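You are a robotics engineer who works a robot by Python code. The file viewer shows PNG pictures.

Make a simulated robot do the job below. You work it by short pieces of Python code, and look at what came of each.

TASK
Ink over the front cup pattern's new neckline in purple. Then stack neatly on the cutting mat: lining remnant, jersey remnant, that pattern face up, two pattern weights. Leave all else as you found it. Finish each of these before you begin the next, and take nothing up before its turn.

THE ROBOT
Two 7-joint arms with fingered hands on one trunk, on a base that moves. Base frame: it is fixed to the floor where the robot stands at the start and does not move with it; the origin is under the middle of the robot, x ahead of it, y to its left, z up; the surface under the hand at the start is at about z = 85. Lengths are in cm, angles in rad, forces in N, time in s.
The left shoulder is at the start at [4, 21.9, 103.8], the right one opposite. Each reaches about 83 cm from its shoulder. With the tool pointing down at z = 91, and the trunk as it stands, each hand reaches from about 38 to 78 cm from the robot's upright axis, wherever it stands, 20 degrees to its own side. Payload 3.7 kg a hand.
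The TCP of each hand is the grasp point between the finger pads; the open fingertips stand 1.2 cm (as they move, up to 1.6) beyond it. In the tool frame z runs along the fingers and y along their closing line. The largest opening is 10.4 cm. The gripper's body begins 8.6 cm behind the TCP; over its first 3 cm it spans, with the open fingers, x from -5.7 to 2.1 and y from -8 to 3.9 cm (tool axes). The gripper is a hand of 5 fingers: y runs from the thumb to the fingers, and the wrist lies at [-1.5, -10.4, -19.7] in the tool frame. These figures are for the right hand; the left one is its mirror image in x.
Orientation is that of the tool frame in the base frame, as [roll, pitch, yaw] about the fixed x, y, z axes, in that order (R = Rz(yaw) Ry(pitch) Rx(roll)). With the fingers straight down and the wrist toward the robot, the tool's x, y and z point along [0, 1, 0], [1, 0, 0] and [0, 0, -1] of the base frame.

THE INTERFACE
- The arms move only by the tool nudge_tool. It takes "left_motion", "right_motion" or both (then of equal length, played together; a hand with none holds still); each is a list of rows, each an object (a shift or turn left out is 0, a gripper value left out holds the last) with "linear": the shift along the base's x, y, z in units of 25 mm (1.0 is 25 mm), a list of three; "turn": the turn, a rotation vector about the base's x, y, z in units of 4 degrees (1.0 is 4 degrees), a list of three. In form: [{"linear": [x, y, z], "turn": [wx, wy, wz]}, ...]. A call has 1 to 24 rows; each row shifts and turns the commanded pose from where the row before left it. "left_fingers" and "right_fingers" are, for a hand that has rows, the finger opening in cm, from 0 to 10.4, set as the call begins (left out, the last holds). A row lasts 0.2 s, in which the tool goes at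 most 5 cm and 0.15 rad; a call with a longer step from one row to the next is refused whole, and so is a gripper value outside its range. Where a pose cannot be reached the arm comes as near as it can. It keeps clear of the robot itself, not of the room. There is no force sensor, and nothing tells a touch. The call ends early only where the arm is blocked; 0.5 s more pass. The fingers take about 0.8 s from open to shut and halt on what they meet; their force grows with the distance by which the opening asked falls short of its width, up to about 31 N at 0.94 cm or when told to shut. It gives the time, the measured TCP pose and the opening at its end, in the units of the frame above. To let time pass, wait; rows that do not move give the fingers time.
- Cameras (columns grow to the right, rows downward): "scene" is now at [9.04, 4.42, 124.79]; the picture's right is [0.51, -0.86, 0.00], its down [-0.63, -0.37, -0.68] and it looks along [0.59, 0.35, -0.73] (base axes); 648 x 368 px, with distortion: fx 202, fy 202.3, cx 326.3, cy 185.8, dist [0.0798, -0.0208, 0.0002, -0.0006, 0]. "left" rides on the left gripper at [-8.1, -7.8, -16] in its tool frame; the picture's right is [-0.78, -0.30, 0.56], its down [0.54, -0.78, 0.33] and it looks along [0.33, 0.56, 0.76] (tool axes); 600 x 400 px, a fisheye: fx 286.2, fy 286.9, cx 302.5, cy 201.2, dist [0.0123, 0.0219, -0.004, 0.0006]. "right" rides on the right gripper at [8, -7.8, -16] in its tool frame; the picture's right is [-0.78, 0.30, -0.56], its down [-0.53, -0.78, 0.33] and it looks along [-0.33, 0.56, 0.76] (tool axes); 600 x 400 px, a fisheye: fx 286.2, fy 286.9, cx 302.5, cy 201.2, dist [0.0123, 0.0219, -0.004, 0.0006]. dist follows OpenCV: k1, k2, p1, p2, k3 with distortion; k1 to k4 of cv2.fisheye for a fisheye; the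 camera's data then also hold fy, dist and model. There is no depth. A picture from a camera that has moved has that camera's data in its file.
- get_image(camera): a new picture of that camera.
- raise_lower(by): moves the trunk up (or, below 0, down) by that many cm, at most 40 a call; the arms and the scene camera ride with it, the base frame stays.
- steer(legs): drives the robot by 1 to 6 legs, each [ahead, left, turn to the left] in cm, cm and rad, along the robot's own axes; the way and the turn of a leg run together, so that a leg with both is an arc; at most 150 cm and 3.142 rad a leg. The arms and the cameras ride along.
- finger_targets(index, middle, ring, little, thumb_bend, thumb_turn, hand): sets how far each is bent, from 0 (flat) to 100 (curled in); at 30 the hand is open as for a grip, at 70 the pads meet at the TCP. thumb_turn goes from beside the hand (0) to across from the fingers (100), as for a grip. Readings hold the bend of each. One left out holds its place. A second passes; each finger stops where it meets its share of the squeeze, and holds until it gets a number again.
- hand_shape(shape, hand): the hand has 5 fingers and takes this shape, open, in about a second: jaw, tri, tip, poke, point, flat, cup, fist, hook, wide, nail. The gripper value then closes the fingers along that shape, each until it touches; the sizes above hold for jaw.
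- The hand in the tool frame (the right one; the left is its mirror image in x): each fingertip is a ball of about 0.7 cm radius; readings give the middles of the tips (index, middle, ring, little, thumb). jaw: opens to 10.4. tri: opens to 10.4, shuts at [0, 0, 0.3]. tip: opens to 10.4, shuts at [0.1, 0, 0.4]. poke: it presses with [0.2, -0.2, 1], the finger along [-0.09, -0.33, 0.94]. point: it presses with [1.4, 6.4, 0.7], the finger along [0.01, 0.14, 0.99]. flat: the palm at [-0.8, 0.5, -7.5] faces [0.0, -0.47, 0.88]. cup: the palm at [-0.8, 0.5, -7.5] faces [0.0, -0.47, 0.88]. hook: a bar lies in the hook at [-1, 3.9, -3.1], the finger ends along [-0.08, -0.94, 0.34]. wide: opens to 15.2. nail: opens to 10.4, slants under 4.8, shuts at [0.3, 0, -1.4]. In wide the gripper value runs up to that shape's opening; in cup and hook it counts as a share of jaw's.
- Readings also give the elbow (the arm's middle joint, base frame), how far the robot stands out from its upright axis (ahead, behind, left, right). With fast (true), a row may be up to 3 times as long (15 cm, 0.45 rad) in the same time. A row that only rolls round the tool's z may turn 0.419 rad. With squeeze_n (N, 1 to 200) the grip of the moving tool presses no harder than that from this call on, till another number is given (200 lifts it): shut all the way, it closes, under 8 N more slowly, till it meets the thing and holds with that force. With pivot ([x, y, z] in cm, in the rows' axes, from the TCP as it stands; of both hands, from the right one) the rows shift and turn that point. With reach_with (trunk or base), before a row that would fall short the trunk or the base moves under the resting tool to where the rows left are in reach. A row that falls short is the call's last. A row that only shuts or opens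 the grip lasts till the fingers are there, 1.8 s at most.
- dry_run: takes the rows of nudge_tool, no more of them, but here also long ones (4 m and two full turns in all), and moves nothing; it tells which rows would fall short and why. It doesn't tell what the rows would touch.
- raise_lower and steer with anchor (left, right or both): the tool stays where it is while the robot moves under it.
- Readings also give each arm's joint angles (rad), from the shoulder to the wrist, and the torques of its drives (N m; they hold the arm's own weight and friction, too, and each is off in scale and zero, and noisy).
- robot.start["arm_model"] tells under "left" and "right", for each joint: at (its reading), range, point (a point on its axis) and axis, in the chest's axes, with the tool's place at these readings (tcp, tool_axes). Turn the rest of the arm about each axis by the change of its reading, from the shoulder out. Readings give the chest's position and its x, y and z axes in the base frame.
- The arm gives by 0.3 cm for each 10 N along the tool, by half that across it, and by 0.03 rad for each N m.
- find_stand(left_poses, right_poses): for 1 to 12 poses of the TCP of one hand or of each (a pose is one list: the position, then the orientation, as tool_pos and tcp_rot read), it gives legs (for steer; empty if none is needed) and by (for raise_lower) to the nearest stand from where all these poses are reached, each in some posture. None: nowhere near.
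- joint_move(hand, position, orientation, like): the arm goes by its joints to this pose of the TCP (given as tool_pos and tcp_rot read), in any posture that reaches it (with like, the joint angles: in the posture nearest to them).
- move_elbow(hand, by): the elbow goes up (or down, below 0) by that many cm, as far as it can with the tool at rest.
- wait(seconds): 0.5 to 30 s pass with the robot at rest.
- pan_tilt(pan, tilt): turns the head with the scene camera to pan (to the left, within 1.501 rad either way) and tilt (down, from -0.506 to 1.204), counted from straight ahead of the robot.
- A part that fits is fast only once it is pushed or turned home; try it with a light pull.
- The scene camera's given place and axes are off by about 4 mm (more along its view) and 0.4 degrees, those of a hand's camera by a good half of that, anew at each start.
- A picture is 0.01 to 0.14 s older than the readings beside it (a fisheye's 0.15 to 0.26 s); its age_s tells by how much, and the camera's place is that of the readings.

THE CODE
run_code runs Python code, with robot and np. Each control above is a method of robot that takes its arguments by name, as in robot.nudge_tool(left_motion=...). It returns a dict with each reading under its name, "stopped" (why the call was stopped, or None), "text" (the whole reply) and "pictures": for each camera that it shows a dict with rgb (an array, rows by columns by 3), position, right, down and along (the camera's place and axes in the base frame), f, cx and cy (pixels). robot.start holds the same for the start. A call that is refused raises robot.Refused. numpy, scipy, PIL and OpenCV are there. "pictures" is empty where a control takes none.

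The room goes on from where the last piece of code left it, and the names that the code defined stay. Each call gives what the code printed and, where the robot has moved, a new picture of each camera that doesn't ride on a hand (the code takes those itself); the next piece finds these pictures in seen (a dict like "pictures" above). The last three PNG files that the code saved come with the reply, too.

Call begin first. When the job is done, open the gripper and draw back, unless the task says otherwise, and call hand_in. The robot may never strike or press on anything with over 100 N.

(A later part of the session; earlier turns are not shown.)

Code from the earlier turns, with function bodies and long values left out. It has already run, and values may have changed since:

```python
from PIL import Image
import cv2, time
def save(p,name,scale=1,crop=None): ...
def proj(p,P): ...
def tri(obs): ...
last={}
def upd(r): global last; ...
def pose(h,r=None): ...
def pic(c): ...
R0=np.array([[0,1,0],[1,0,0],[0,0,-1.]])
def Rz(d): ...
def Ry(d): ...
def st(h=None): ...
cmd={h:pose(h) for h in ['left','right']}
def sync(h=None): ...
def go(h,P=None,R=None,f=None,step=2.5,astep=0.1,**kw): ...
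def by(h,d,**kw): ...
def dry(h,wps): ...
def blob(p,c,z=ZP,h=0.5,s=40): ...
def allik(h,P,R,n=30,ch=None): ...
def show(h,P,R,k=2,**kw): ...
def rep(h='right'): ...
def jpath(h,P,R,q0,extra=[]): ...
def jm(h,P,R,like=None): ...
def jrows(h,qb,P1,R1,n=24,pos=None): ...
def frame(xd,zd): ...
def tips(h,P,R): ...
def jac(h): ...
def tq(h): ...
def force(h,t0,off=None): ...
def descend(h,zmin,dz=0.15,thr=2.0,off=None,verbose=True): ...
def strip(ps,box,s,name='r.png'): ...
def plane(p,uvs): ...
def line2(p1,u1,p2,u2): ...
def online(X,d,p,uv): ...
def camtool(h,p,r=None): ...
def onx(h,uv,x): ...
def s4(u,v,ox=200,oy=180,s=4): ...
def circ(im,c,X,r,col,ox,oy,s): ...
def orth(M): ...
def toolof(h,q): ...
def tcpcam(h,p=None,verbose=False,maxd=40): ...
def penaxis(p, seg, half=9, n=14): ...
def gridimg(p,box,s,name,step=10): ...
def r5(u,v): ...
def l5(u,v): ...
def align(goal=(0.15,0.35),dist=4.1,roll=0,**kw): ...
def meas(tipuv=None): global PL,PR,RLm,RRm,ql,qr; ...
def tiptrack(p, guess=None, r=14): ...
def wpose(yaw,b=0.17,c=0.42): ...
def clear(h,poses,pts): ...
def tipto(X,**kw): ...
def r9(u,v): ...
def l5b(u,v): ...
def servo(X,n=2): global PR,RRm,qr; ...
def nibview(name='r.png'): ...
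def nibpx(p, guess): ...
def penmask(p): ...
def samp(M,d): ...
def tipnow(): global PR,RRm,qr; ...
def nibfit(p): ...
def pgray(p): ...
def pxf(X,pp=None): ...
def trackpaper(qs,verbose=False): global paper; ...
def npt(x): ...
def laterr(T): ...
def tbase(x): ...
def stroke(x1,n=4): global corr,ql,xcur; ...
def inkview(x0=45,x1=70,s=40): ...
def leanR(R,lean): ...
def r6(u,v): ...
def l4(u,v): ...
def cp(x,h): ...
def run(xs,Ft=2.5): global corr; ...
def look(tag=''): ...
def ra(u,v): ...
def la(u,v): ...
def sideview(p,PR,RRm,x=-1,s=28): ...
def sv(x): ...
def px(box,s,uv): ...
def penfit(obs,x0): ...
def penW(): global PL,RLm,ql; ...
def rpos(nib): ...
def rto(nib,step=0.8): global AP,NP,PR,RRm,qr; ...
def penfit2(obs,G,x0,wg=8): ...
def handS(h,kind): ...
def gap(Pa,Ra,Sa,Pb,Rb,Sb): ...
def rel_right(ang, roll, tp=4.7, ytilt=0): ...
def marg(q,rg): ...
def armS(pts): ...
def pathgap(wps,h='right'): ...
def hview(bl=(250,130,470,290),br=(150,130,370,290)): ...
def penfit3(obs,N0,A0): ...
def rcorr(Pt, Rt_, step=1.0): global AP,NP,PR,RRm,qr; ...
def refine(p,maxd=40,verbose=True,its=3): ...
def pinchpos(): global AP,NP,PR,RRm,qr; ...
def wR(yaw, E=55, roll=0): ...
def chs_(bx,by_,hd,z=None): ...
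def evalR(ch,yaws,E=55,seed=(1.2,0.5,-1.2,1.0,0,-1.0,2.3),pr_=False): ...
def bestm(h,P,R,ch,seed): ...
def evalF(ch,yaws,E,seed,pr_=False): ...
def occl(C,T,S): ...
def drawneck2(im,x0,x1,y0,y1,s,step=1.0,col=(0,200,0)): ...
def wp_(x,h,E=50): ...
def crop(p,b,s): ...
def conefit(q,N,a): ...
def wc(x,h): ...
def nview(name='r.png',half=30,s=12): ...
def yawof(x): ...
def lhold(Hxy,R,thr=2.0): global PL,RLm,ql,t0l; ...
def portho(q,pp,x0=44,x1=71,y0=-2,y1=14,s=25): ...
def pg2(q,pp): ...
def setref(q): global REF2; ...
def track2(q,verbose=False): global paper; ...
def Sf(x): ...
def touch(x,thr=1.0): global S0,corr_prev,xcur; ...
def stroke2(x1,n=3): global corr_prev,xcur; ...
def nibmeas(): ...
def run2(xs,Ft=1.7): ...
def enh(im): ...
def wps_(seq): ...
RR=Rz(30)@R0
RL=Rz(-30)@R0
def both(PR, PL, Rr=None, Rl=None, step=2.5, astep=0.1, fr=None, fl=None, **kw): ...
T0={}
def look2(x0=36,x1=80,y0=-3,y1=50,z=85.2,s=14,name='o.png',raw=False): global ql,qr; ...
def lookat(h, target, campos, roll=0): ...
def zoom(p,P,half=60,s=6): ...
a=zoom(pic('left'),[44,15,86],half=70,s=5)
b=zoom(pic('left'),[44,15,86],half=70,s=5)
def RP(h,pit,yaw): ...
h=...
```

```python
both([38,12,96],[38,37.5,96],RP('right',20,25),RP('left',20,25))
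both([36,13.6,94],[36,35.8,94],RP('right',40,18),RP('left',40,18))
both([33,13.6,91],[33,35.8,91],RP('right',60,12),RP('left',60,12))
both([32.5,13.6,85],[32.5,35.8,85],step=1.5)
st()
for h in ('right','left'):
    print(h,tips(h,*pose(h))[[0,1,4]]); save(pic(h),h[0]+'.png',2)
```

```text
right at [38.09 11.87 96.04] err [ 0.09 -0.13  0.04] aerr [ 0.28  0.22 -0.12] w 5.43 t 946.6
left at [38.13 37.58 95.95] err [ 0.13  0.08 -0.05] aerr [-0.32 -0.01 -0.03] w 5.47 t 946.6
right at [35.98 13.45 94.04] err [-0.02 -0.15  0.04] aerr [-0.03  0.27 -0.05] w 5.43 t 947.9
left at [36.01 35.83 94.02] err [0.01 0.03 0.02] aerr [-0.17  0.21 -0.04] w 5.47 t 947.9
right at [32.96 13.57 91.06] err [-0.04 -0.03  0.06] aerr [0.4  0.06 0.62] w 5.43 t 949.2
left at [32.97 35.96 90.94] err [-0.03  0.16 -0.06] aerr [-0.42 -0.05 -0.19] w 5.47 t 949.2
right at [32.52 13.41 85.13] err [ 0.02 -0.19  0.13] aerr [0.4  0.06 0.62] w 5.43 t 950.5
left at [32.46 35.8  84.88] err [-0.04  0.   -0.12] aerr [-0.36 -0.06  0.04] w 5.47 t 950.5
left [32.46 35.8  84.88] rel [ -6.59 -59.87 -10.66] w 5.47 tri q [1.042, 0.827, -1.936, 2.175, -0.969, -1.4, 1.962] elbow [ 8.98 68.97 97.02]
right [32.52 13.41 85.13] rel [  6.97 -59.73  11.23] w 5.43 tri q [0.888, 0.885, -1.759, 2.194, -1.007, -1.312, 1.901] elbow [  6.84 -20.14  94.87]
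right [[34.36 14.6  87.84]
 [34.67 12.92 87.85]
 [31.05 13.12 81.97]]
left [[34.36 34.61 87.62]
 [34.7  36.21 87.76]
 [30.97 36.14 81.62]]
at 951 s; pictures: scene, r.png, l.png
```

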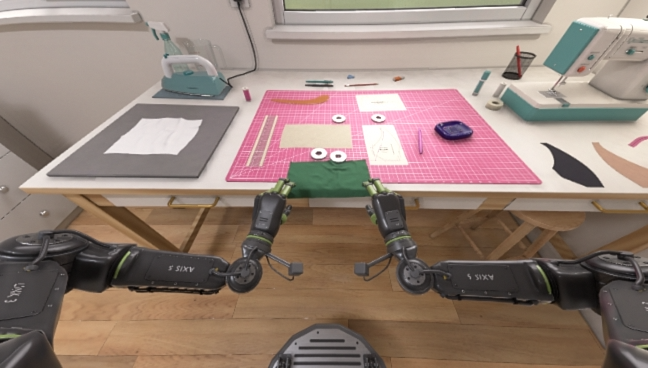

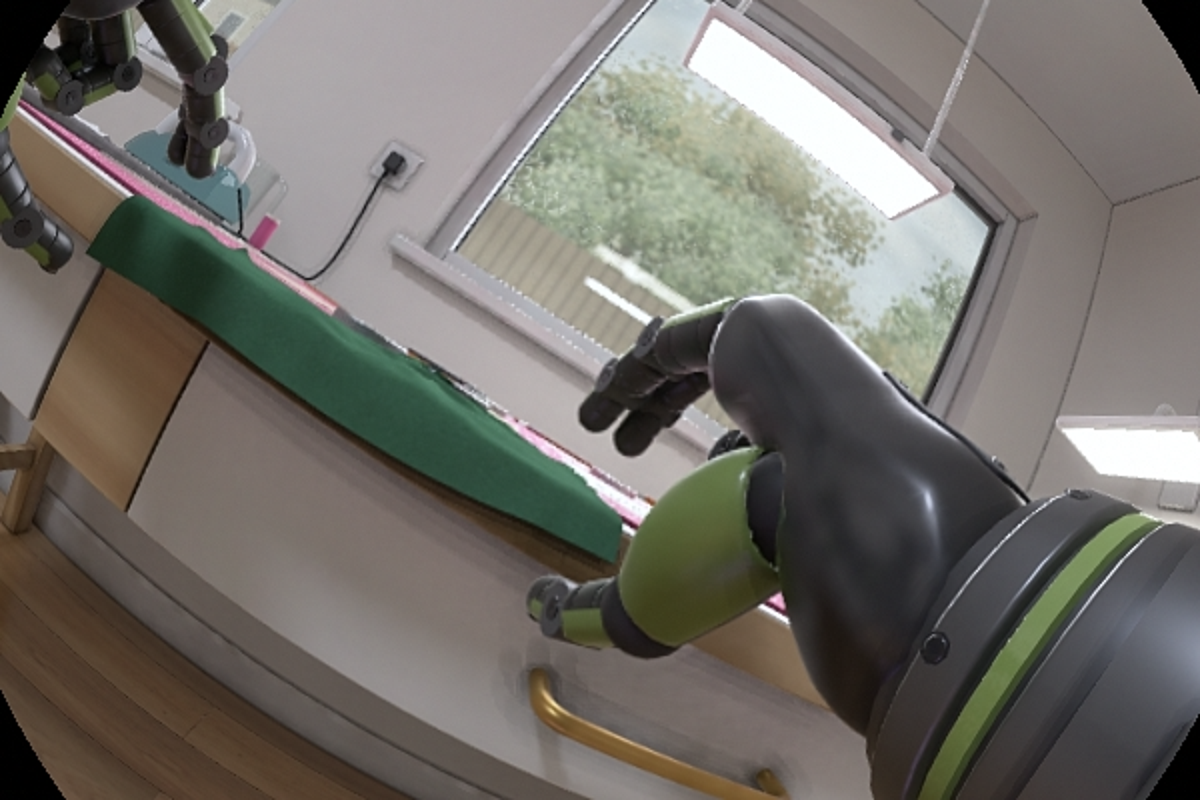

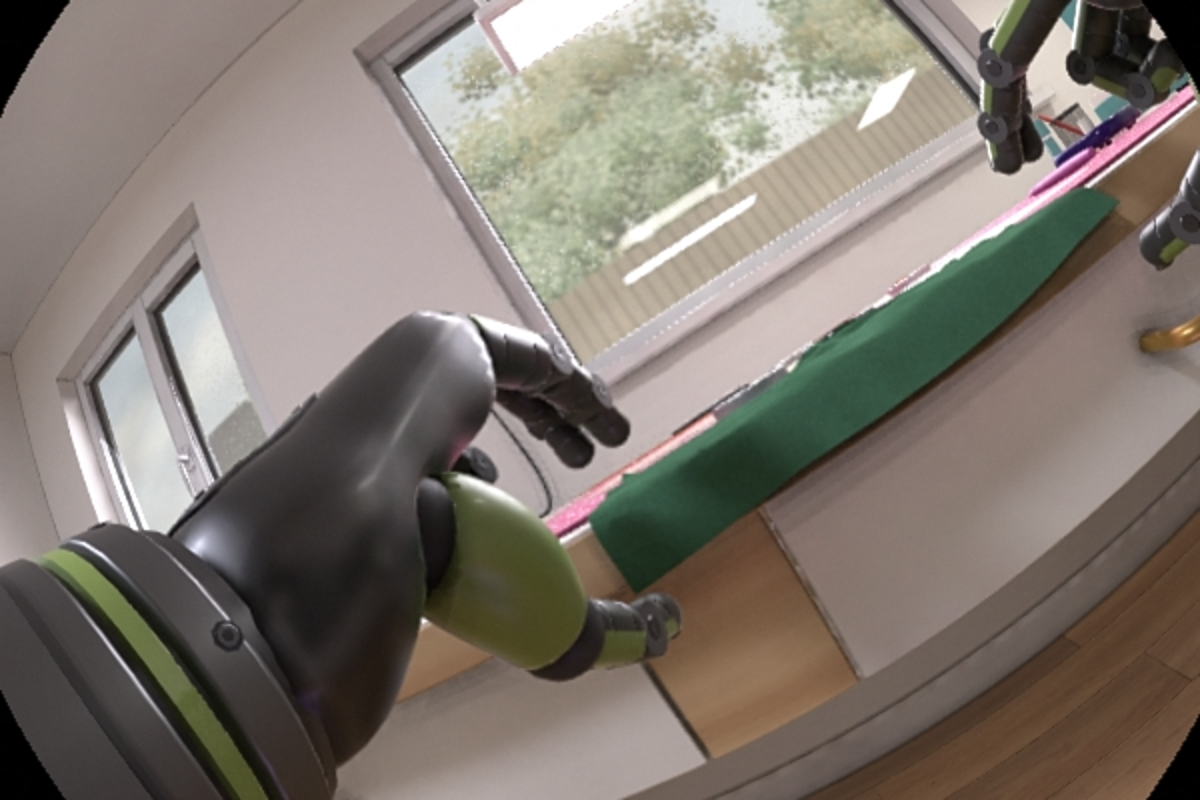

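```python
pr=pic('right'); pl=pic('left')
print('L corner',tri([(pr,(43,126.5)),(pl,(317.5,296))]))
print('R corner',tri([(pr,(308,282)),(pl,(559,101))]))
def ov(p,pts,box,s=4,cols=None):
    im=Image.fromarray(p['rgb']).crop(box).resize(((box[2]-box[0])*s,(box[3]-box[1])*s),Image.BICUBIC); a=np.array(im)
    a=(255*(a/255.)**0.7).astype(np.uint8)
    for i,P in enumerate(pts):
        u,v=proj(p,np.array(P[:3],float)); c=(int((u+.5-box[0])*s),int((v+.5-box[1])*s))
        if len(P)>3:
            r=P[3]/np.linalg.norm(np.array(P[:3])-p['position'])*287*s; cv2.circle(a,c,int(r),(0,255,255),1)
        else: cv2.circle(a,c,2,(255,0,0),-1)
    return a
def marks():
    pts=[(34.75,y,z) for y in np.arange(5,46,1.) for z in (85,82.5)]
    for h in ('right','left'):
        for t in tips(h,*pose(h))[[0,1,4]]: pts.append(tuple(t)+(0.72,))
    return pts
def four():
    global pr,pl
    pr=pic('right'); pl=pic('left'); m=marks()
    a=np.hstack([ov(pr,m,(0,30,160,190)),ov(pl,m,(440,30,600,190))]); b=np.hstack([ov(pl,m,(240,180,400,340)),ov(pr,m,(210,180,370,340))])
    Image.fromarray(np.vstack([a,b])).save('z.png')
four()
```

```text
L corner (array([34.09, 37.41, 81.59]), [array([-1. ,  1.4]), array([-1. , -1.7])])
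R corner (array([33.37, 11.66, 83.52]), [array([-1.1,  2. ]), array([-1.2, -1.6])])
at 951 s; pictures: z.png
```

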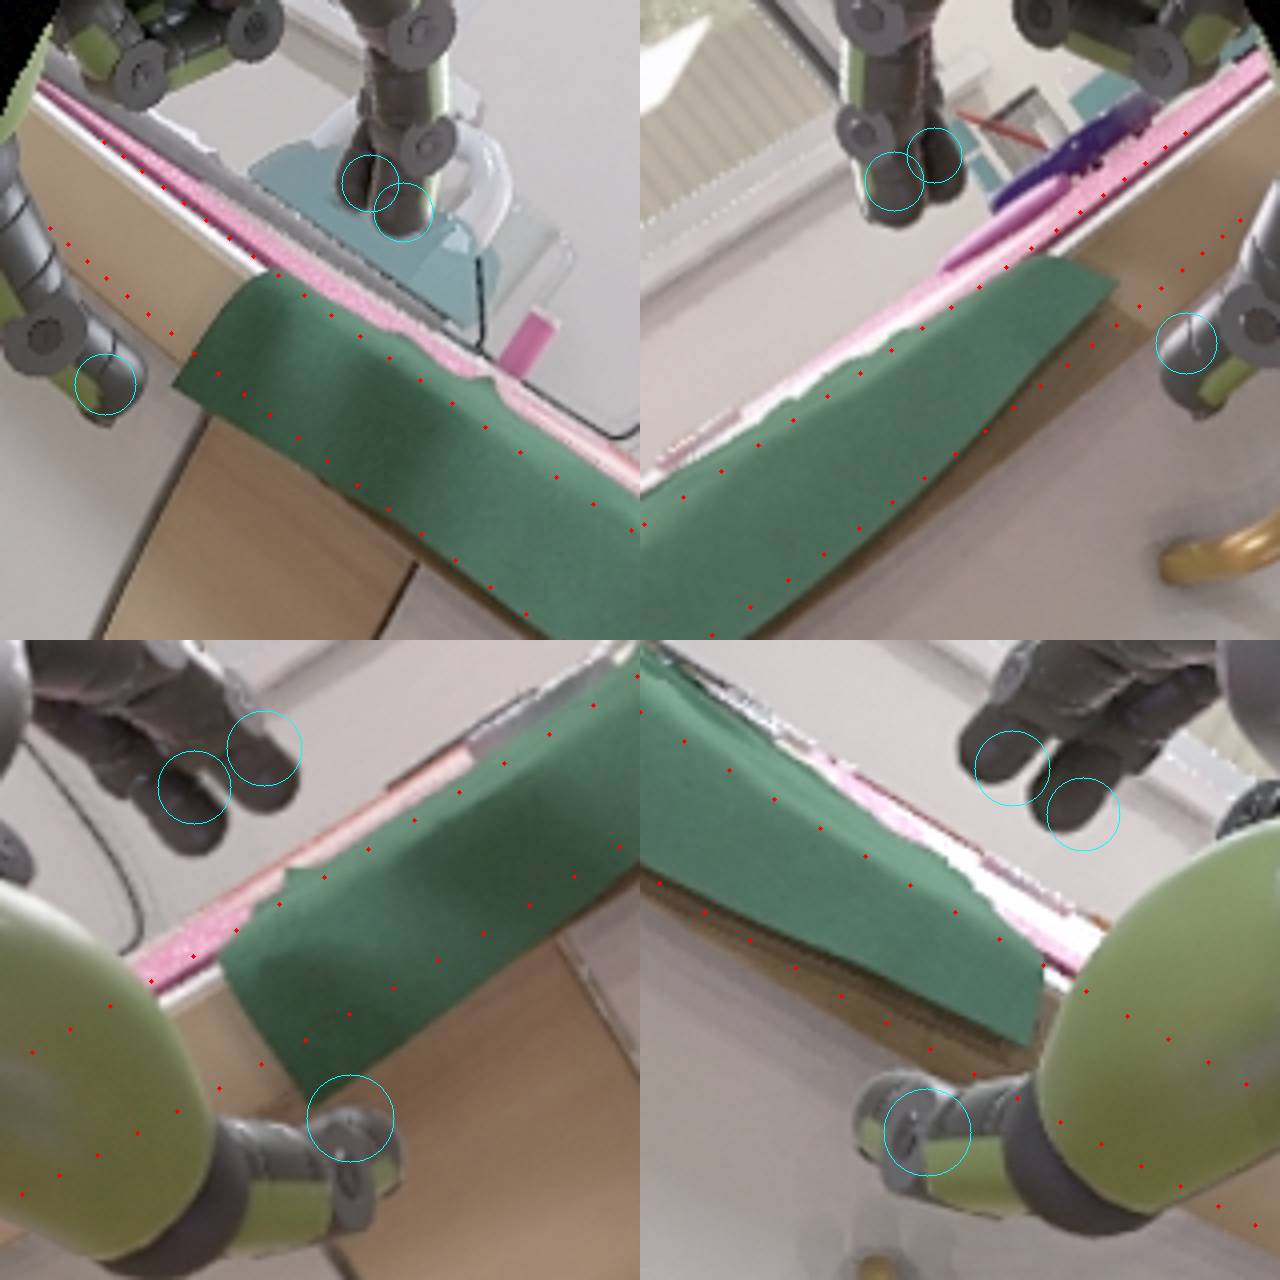

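```python
h='left'
by(h,[1.1,0,-0.6],step=0.5); T0[h]=tq(h); print(descend(h,82.8,dz=0.15,thr=2.0,off=pose(h)[1]@np.array([0,3.4,0.4])))
print(tips(h,*pose(h))[[0,1,4]])
by(h,[1.4,0,0],step=0.3); print(tips(h,*pose(h))[[0,1,4]])
by(h,[0,0,1.0],step=0.4); by(h,[-1.5,0,0.5],step=0.5)
four()
```

```text
left at [33.56 35.78 84.25] err [-0.04 -0.02 -0.15] aerr [-0.4   0.06 -0.19] w 5.47 t 951.6
cmd z 84.10 read 84.07 F [0.16 0.06 0.12]
cmd z 83.95 read 83.75 F [ 0.31 -0.19 -0.06]
cmd z 83.80 read 83.76 F [ 0.34 -0.23 -0.1 ]
cmd z 83.65 read 83.41 F [ 0.71 -0.39  0.05]
cmd z 83.50 read 83.41 F [-0.25  0.11 -0.07]
cmd z 83.35 read 83.13 F [ 0.13 -0.13  0.11]
cmd z 83.20 read 83.18 F [-0.15  0.19  0.25]
cmd z 83.05 read 82.89 F [-1.16  0.37  1.05]
cmd z 82.90 read 82.89 F [-1.53  0.97  2.26]
True
[[35.47 34.46 85.74]
 [35.83 36.13 85.77]
 [32.09 36.07 79.64]]
left at [34.84 35.78 83.  ] err [-0.16 -0.02  0.1 ] aerr [-0.33 -0.19 -0.02] w 5.46 t 958.7
[[36.55 34.49 85.78]
 [36.9  36.25 85.64]
 [33.35 36.12 79.74]]
left at [34.98 35.7  83.7 ] err [-0.02 -0.1  -0.2 ] aerr [-0.34  0.05 -0.19] w 5.52 t 959.8
left at [33.54 35.78 84.26] err [ 0.04 -0.02 -0.14] aerr [-0.34  0.05 -0.19] w 5.5 t 960.9
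at 961 s; pictures: scene, z.png
```

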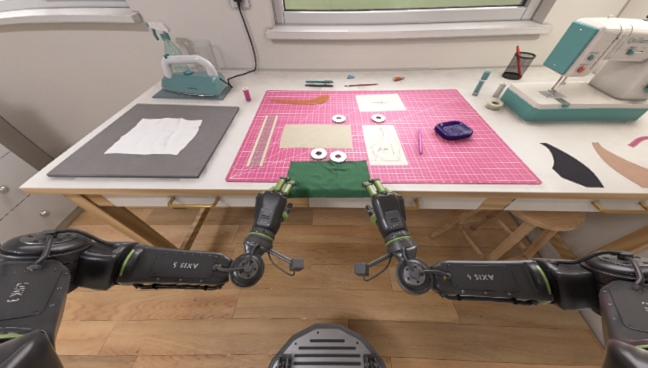

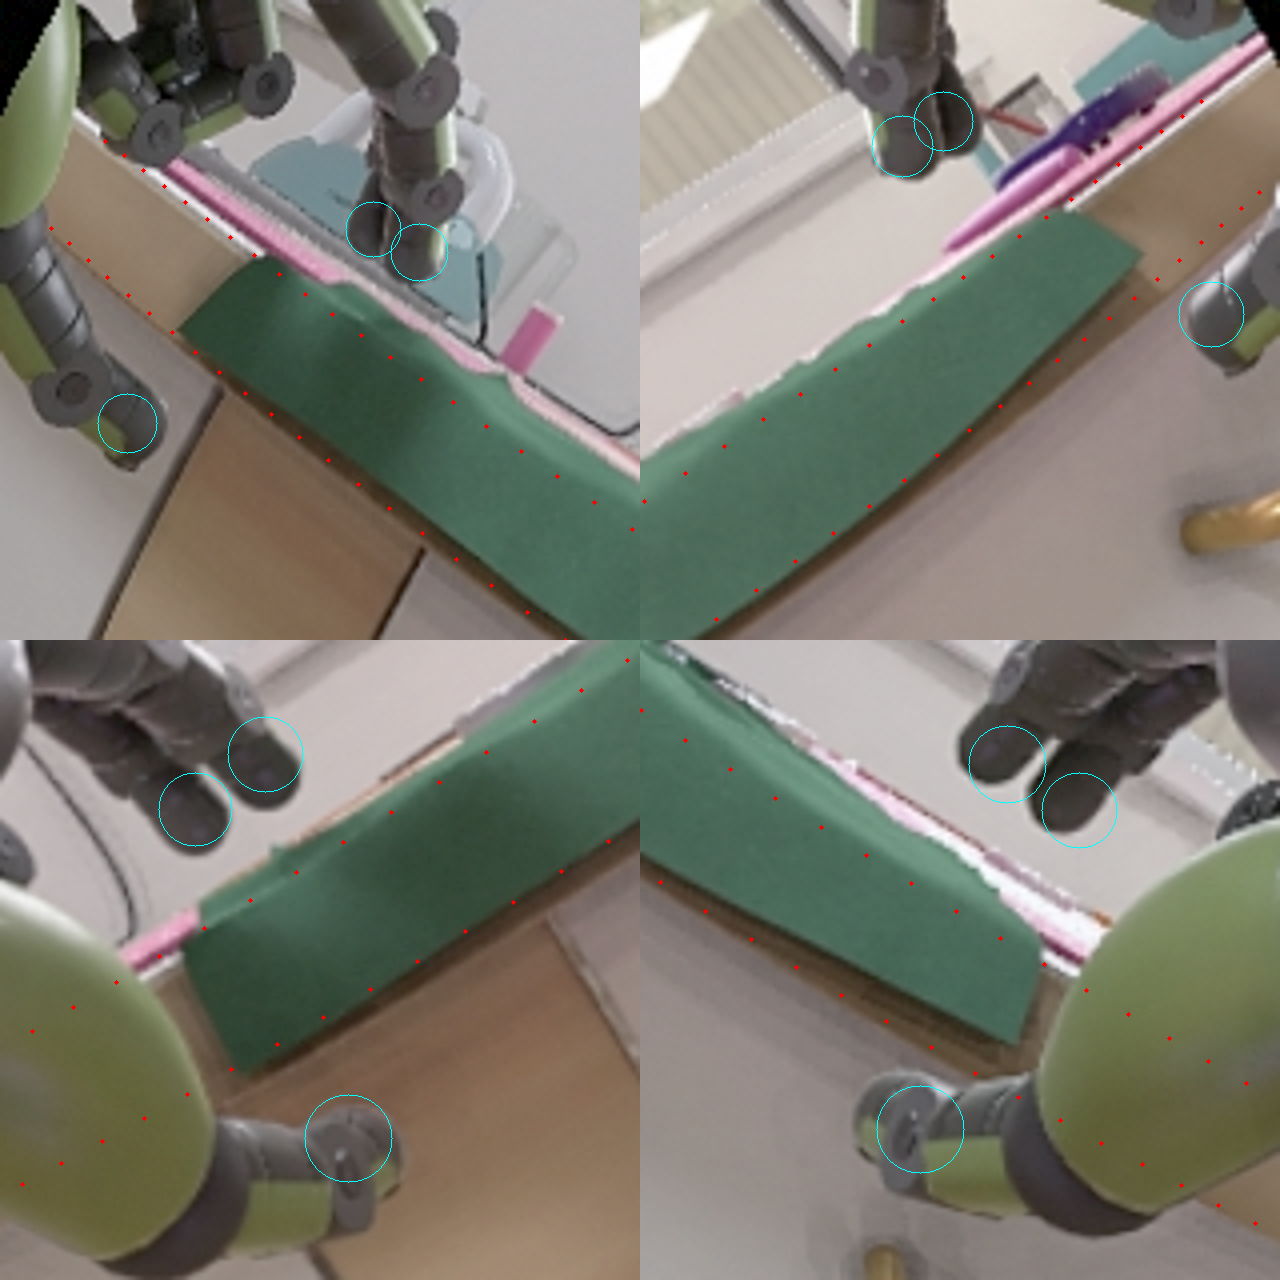

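```python
print('L corner',tri([(pr,(178/4-.5,30+328/4-.5)),(pl,(240+244/4-.5,180+(1073-640)/4-.5))]))
print('R corner',tri([(pr,(210+(1020-640)/4-.5,180+(1043-640)/4-.5)),(pl,(440+(1142-640)/4-.5,30+254/4-.5))]))
print('L edge top',tri([(pr,(262/4-.5,30+257/4-.5)),(pl,(240+183/4-.5,180+(955-640)/4-.5))]))
print('R edge top',tri([(pr,(210+(1040-640)/4-.5,180+(965-640)/4-.5)),(pl,(440+(1068-640)/4-.5,30+212/4-.5))]))
print('L thumb',tri([(pr,(132/4-.5,30+428/4-.5)),(pl,(240+362/4-.5,180+(1150-640)/4-.5))]),tips('left',*pose('left'))[4])
print('R thumb',tri([(pr,(210+(895-640)/4-.5,180+(1115-640)/4-.5)),(pl,(440+(1218-640)/4-.5,30+325/4-.5))]),tips('right',*pose('right'))[4])
```

```text
L corner (array([33.12, 37.31, 82.78]), [array([-1.3,  1.6]), array([-1.2, -2.3])])
R corner (array([32.84, 12.09, 83.54]), [array([-1. ,  2.2]), array([-1.5, -1.7])])
L edge top (array([34.48, 37.52, 84.95]), [array([-0.9,  1.3]), array([-1. , -1.7])])
R edge top (array([33.8 , 12.3 , 84.94]), [array([-0.4,  1.1]), array([-0.7, -0.7])])
L thumb (array([32.08, 36.04, 80.85]), [array([-1.1,  1.3]), array([-1., -2.])]) [32.03 36.13 81.01]
R thumb (array([30.45, 13.83, 81.97]), [array([-0.7,  1.6]), array([-1.1, -1.2])]) [30.92 13.26 81.96]
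at 961 s; pictures: none, as the robot has not moved
```

```python
TH_={h:np.array([0.0,-3.5,0.3]) for h in ('right','left')}
print(last['right_fingertips'][4],last['left_fingertips'][4])
def thumbs(R_,L_,step=0.4,**kw):
    return both(np.array(R_)-cmd['right'][1]@TH_['right'],np.array(L_)-cmd['left'][1]@TH_['left'],step=step,**kw)
thumbs([32,13.7,81.2],[32.2,35.6,80.9],step=0.6)
for h in ('right','left'): T0[h]=tq(h)
thumbs([33.7,13.7,81.2],[33.65,35.6,80.9])
thumbs([33.7,13.7,82.6],[33.65,35.6,81.9])
for h in ('right','left'): print(h,tips(h,*pose(h))[4],force(h,T0[h]))
four()
```

```text
[0.01, -3.49, 0.28] [0.04, -3.59, 0.29]
right at [33.5  13.87 84.48] err [ 0.05 -0.14  0.1 ] aerr [0.42 0.24 0.5 ] w 5.43 t 962.0
left at [33.67 35.24 83.87] err [ 0.01 -0.05 -0.21] aerr [-0.34  0.05 -0.19] w 5.5 t 962.0
right at [35.13 13.84 84.56] err [-0.03 -0.17  0.18] aerr [0.37 0.18 0.56] w 5.43 t 963.5
left at [35.05 35.29 84.04] err [-0.06  0.   -0.04] aerr [-0.34  0.05 -0.19] w 5.5 t 963.5
right at [35.09 13.83 85.91] err [-0.07 -0.18  0.13] aerr [0.37 0.18 0.56] w 5.43 t 964.5
left at [35.24 35.28 84.93] err [ 0.13 -0.01 -0.15] aerr [-0.33  0.11  0.04] w 5.5 t 964.5
right [33.61 13.53 82.75] [-0.43 -0.52 -0.14]
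left [33.73 35.62 81.68] [-1.44 -0.18 -0.03]
at 965 s; pictures: scene, z.png
```

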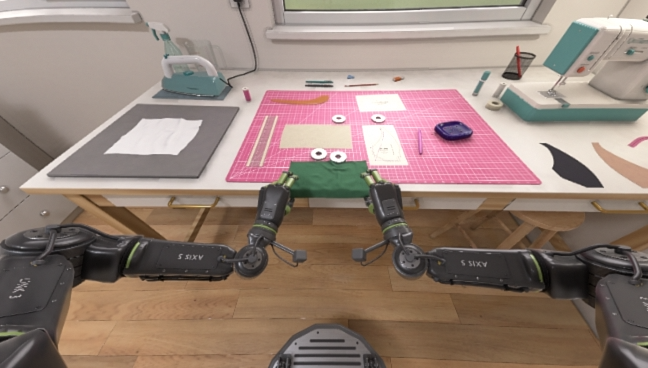

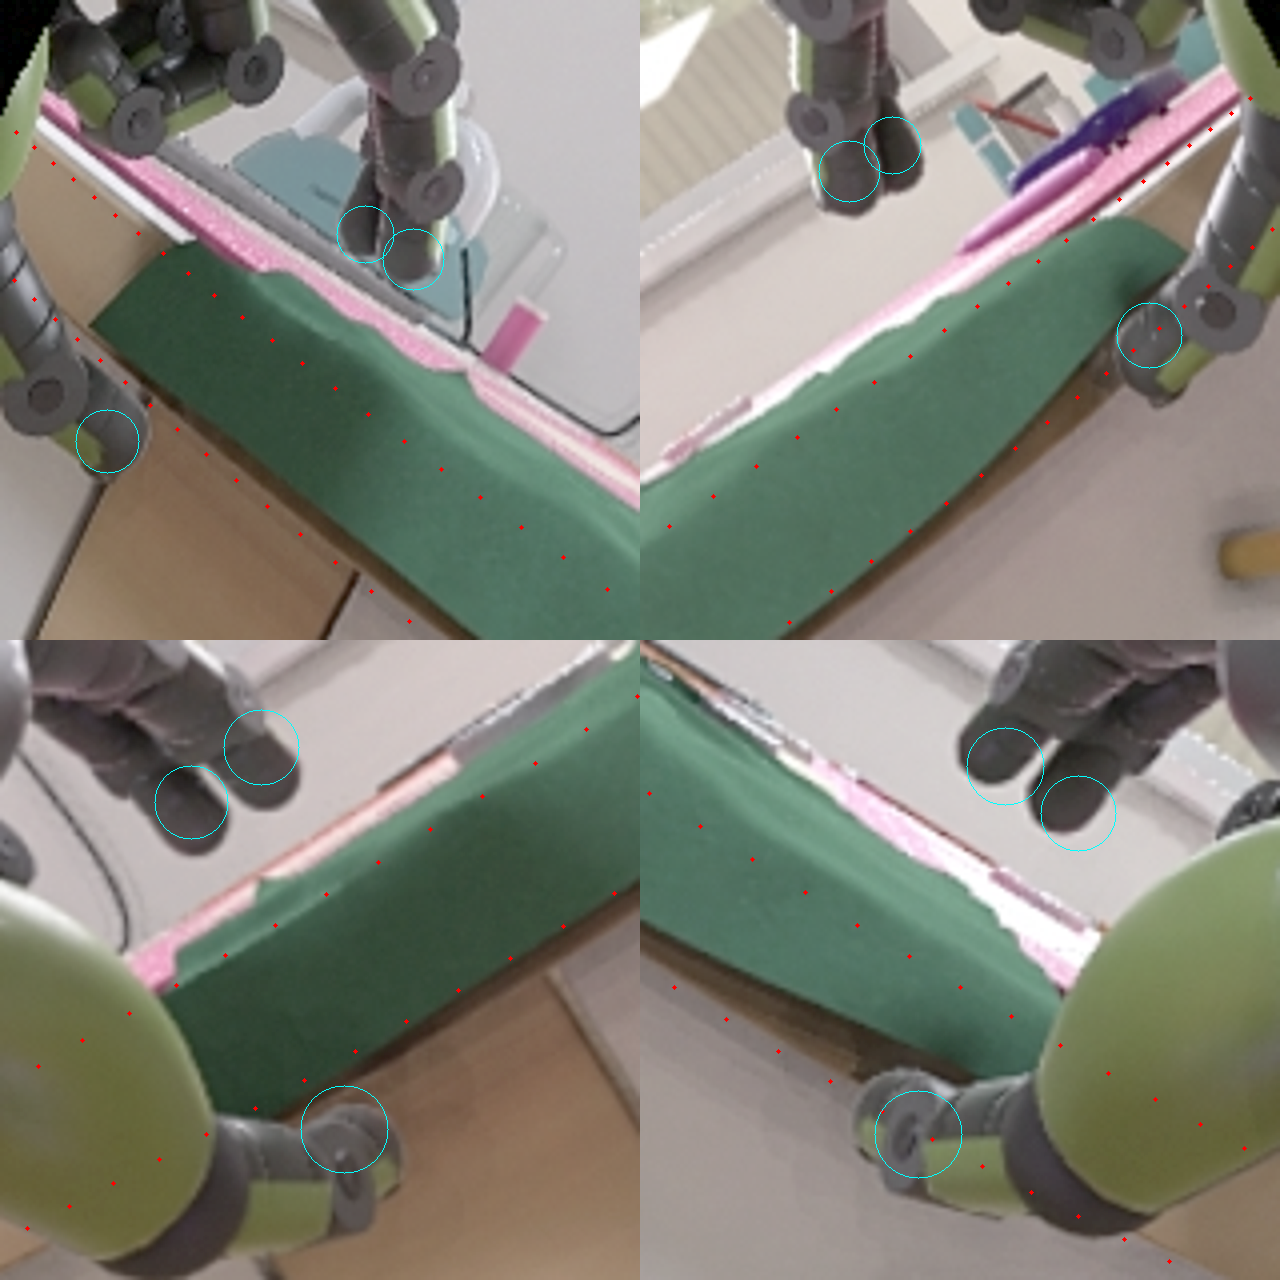

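```python
thumbs([33.7,13.7,82.6],[33.6,35.6,82.35],verbose=False)
thumbs([33.5,13.7,83.1],[33.15,35.6,82.95],verbose=False)
thumbs([33.35,13.7,83.7],[32.85,35.6,83.7],verbose=False)
thumbs([33.3,13.7,84.3],[32.8,35.6,84.55])
for h in ('right','left'): print(h,tips(h,*pose(h))[4],force(h,T0[h]))
four()
```

```text
right at [34.76 13.86 87.49] err [ 0.   -0.15  0.01] aerr [0.37 0.17 0.5 ] w 5.43 t 968.0
left at [34.19 35.36 87.53] err [-0.07  0.07 -0.2 ] aerr [-0.35 -0.01 -0.02] w 5.5 t 968.0
right [33.28 13.56 84.33] [-0.47 -0.58 -0.16]
left [32.69 35.7  84.27] [-0.82 -0.08 -0.27]
at 968 s; pictures: scene, z.png
```

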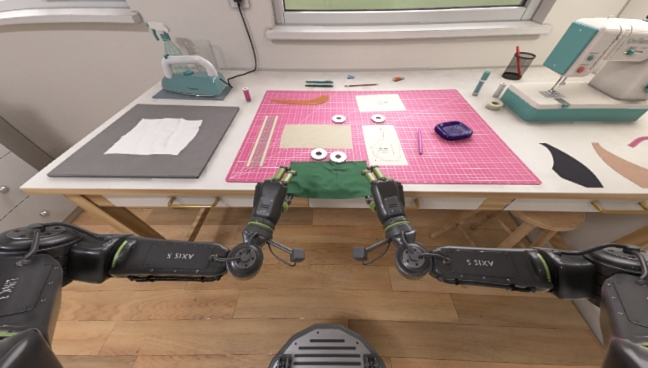

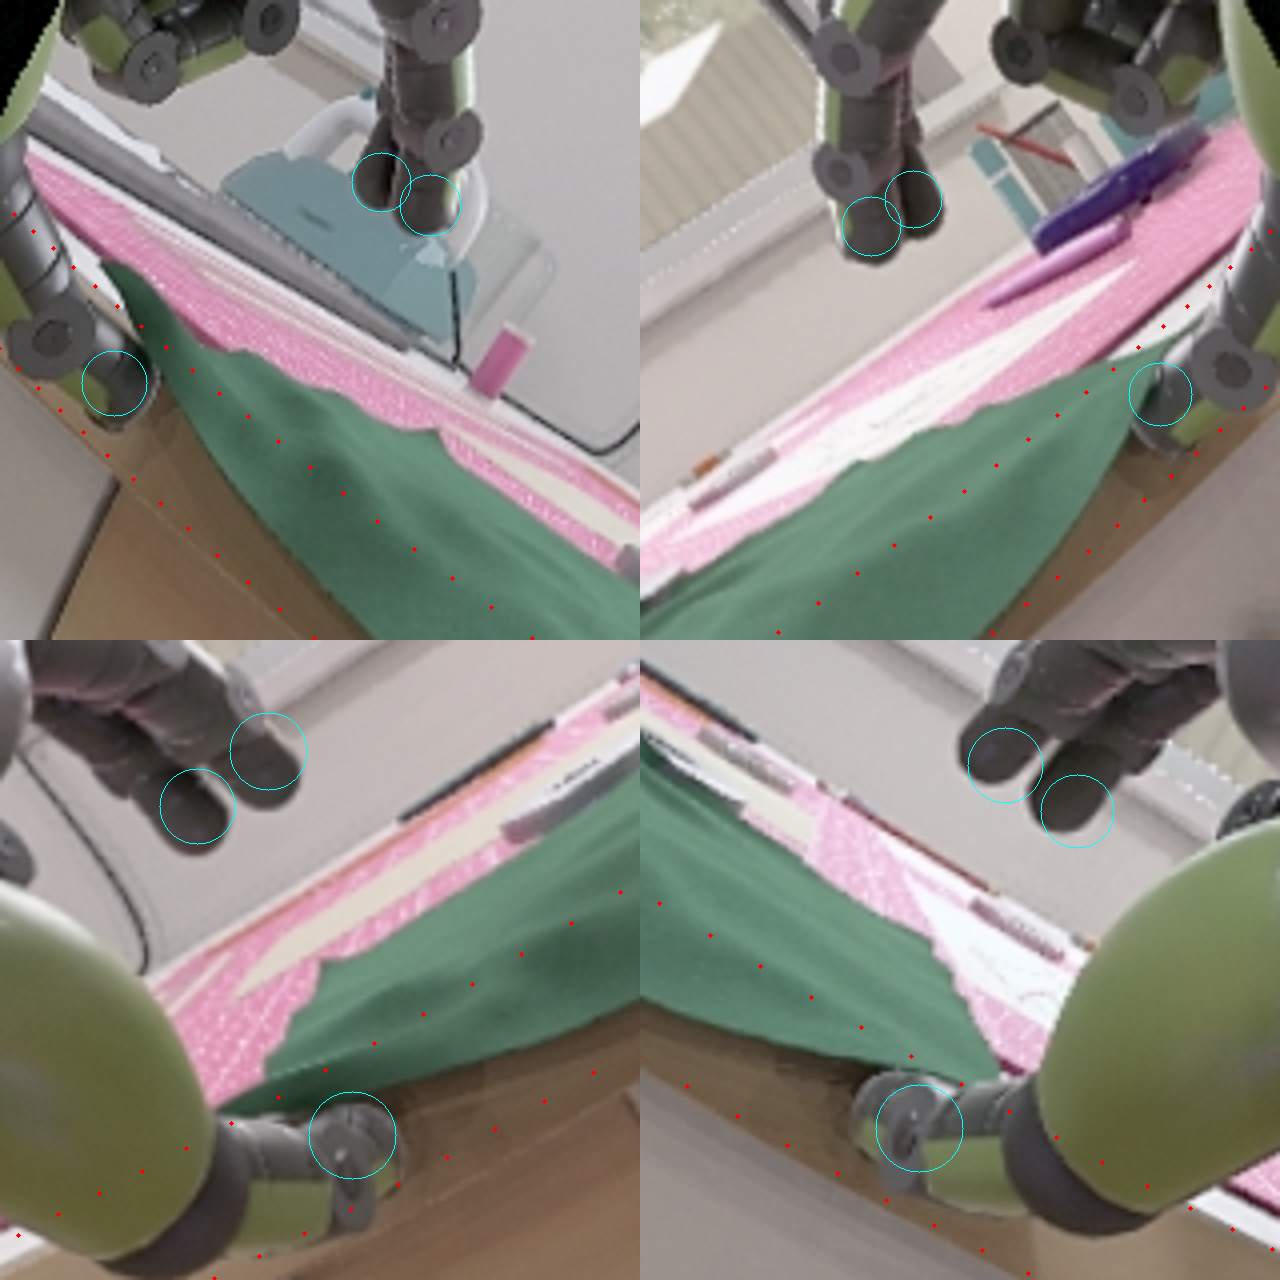

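```python
thumbs([33.75,13.7,84.7],[33.5,35.6,84.9],verbose=False)
w=5.5; TR=np.array([33.75,13.7,84.85]); TL=np.array([33.55,35.6,85.05])
for wn in (4.6,3.7,2.8,1.9,1.0):
    for h in TH_: TH_[h]=np.array([0,-(0.77+wn/2),0.3])
    thumbs(TR,TL,step=0.5,verbose=False)
    both(None,None,fr=wn,fl=wn,verbose=False,squeeze_n=12)
    print(wn,[ (last[h+'_grip_width'],tips(h,*pose(h))[4].tolist()) for h in ('right','left')])
four()
```

```text
4.6 [(4.44, [33.86477660158874, 13.492733924811377, 84.90350895359025]), (4.53, [33.69278558003751, 35.688610238288824, 84.89789193694962])]
3.7 [(3.8, [33.69203098154055, 13.518257085777979, 84.9537516954351]), (3.65, [33.6372784245352, 35.63817230546868, 84.94702963711484])]
2.8 [(2.71, [33.80818515459267, 13.55384021469111, 84.86500817442358]), (2.68, [33.684458738699696, 35.560098141436065, 85.21581349506117])]
1.9 [(2.0, [33.78229036183329, 13.598893745509557, 85.05506675992844]), (1.74, [33.57329045563707, 35.68999883168427, 84.92190827590427])]
1.0 [(0.88, [33.60021070006181, 13.385321102951474, 84.88551018573308]), (1.09, [33.54366171825908, 35.52118590512534, 84.84350726916662])]
at 978 s; pictures: scene, z.png
```

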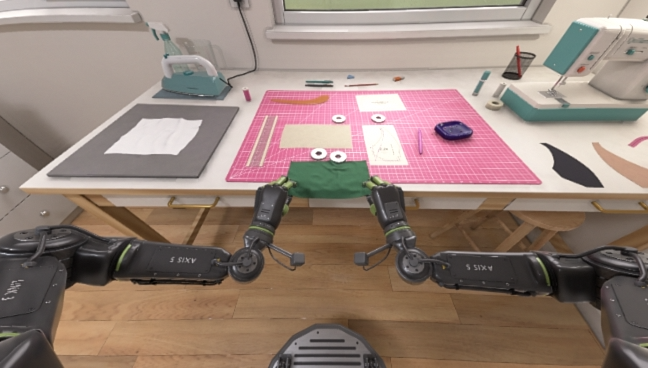

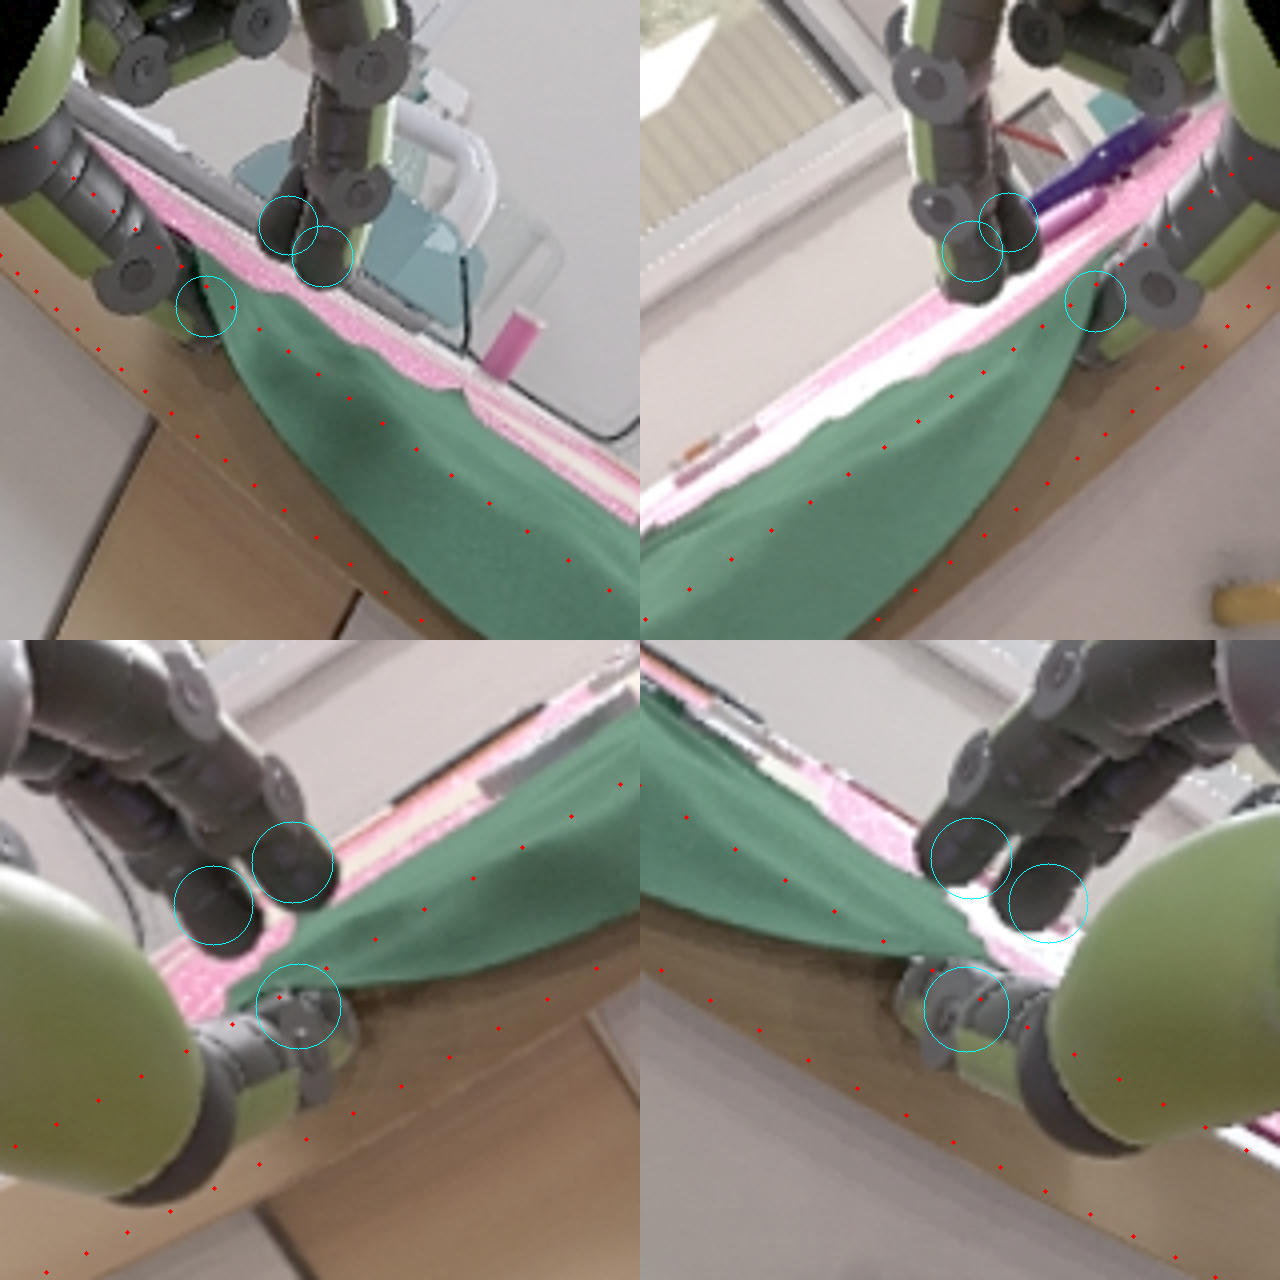

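```python
for h in TH_: TH_[h]=np.array([0,-0.85,0.3])
thumbs(TR+[0.08,0,0],TL+[0.15,0,0],step=0.5,verbose=False)
both(None,None,fr=0,fl=0,squeeze_n=12); rep('right'); rep('left')
both(cmd['right'][0]+[0,0,2.5],cmd['left'][0]+[0,0,2.5],step=0.5)
four(); save(pic('scene'),'s.png',5,crop=(250,130,410,230))
```

```text
right at [34.07 13.49 85.84] err [ 0.07 -0.24  0.1 ] aerr [0.37 0.18 0.56] w 0.0 t 979.6
left at [33.75 35.57 85.79] err [-0.12  0.01 -0.15] aerr [-0.35 -0.01  0.04] w 0.0 t 979.6
w 0.0 bend [70.0, 70.0, 95.0, 96.0, 70.0, 100.0] tips [[1.01, 0.31, 0.45], [-0.8, 0.32, 0.53], [-2.49, -0.68, -5.54], [-3.58, -0.79, -6.25], [0.04, -0.78, 0.37]] tq [8.74, 2.81, 6.68, 2.82, -1.14, -0.45, 0.03]
w 0.0 bend [70.0, 70.0, 95.0, 96.0, 70.0, 100.0] tips [[-0.93, 0.38, 0.43], [0.84, 0.36, 0.59], [2.53, -0.74, -5.49], [3.66, -0.81, -6.26], [-0.02, -0.78, 0.48]] tq [10.64, 1.7, 4.33, 3.59, -0.96, -0.43, -0.06]
right at [34.07 13.51 88.19] err [ 0.08 -0.23 -0.05] aerr [0.34 0.34 0.5 ] w 0.0 t 981.1
left at [33.83 35.47 88.23] err [-0.03 -0.1  -0.21] aerr [-0.35 -0.01  0.04] w 0.0 t 981.1
at 981 s; pictures: scene, z.png, s.png
```

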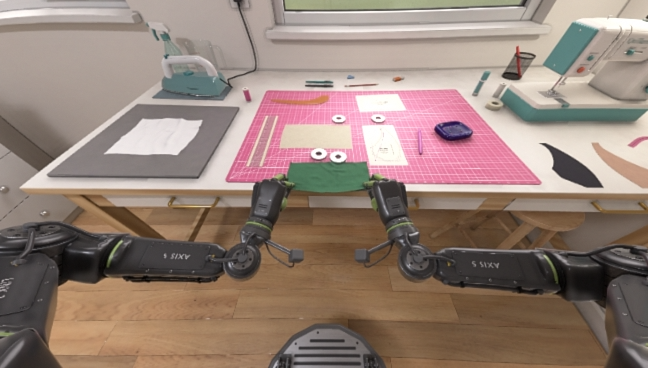

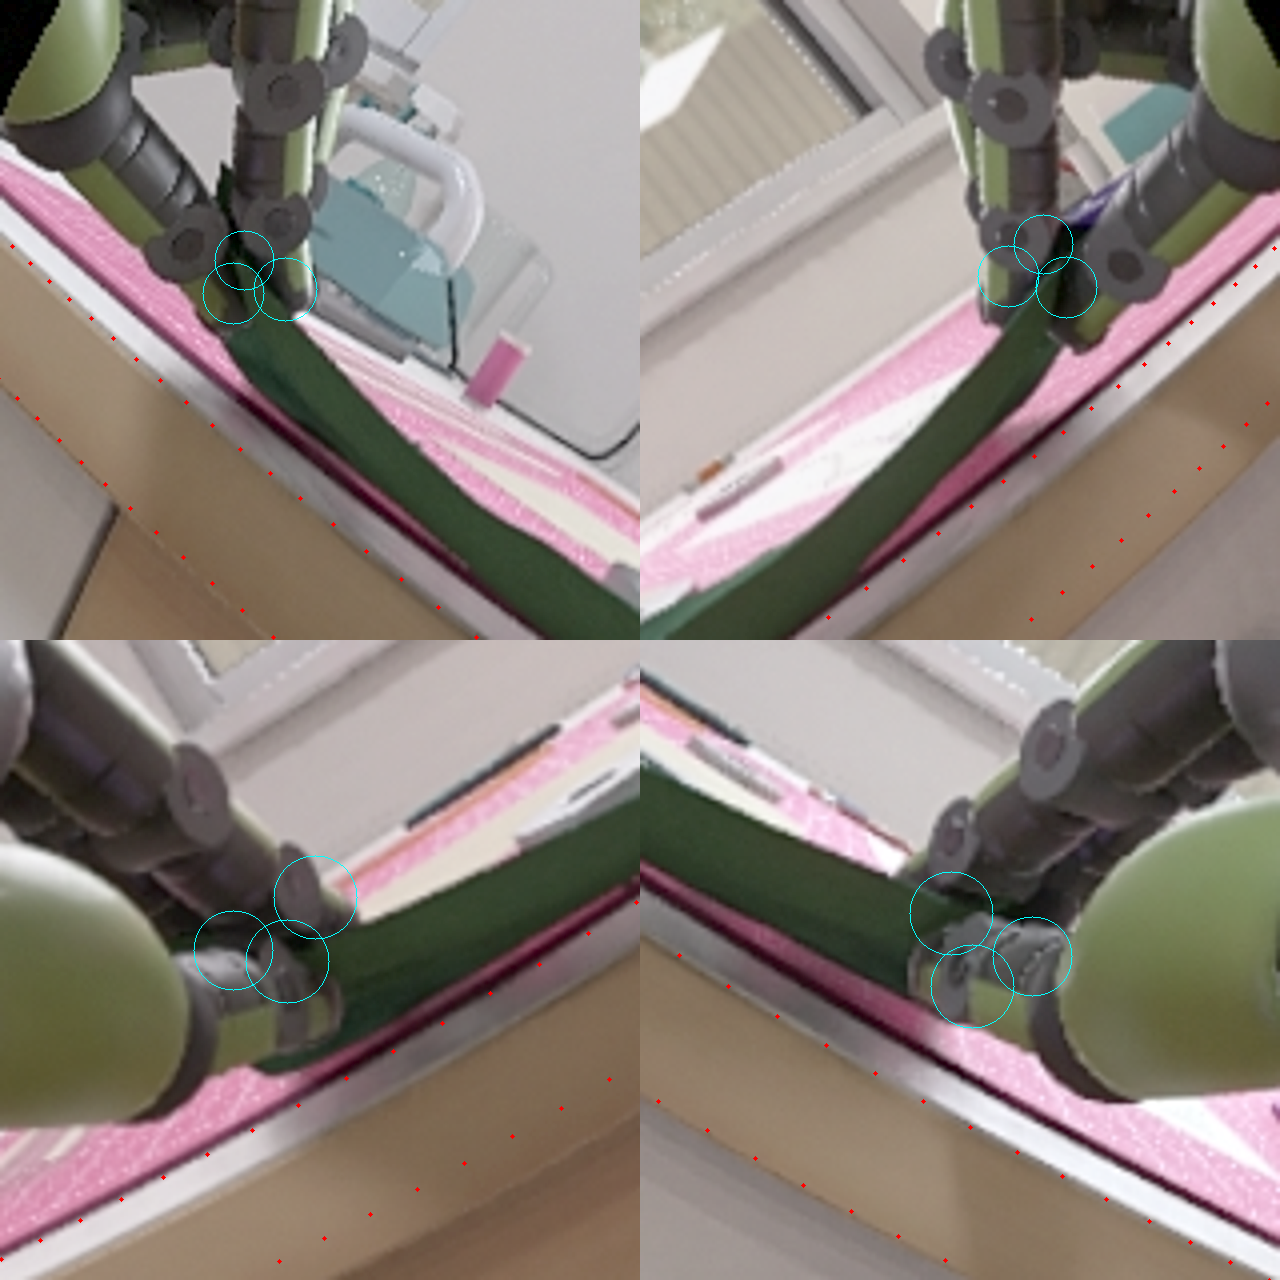

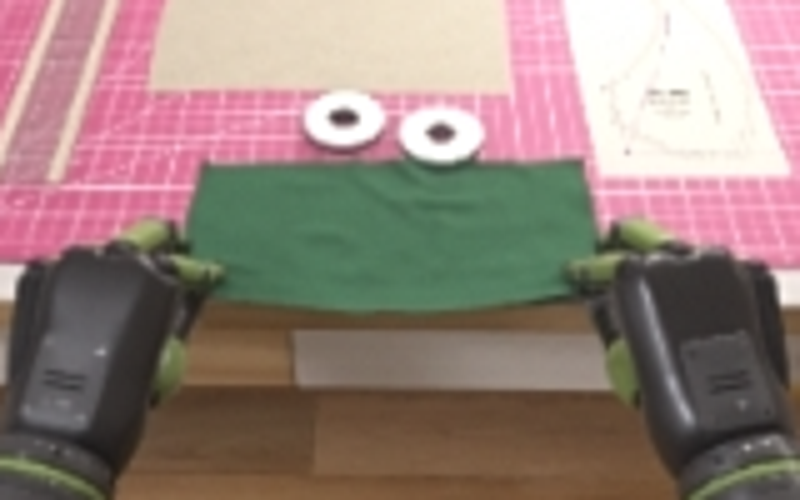

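```python
both([35,13.6,94],[35,35.8,94],step=1.0)
a=pic('scene')
both([40,13.6,103],[40,35.8,103],RP('right',45,12),RP('left',45,12),step=1.0)
upd(robot.wait(seconds=1))
st()
save(pic('scene'),'s.png',4,crop=(200,70,460,230)); save(pic('right'),'r.png',2); save(pic('left'),'l.png',2)
```

```text
right at [35.13 13.53 94.14] err [ 0.13 -0.07  0.14] aerr [0.36 0.23 0.62] w 0.0 t 982.8
left at [34.98 35.91 93.83] err [-0.02  0.11 -0.17] aerr [-0.31  0.22 -0.08] w 0.0 t 982.8
right at [ 40.19  13.28 103.16] err [ 0.19 -0.32  0.16] aerr [0.2  0.44 0.45] w 0.0 t 985.5
left at [ 39.97  35.63 102.99] err [-0.03 -0.17 -0.01] aerr [ 0.04 -0.08 -0.08] w 0.0 t 985.5
left [ 39.95  35.62 103.02] rel [ -4.7  -44.9  -11.47] w 0.0 tri q [1.649, 0.871, -1.641, 2.251, 0.164, -1.157, 1.553] elbow [ 11.42  69.7  110.99]
right [ 40.17  13.27 103.13] rel [  5.11 -44.4   11.7 ] w 0.0 tri q [1.497, 0.913, -1.456, 2.262, 0.192, -1.157, 1.431] elbow [ 11.54 -20.94 107.69]
at 986 s; pictures: scene, s.png, r.png, l.png
```

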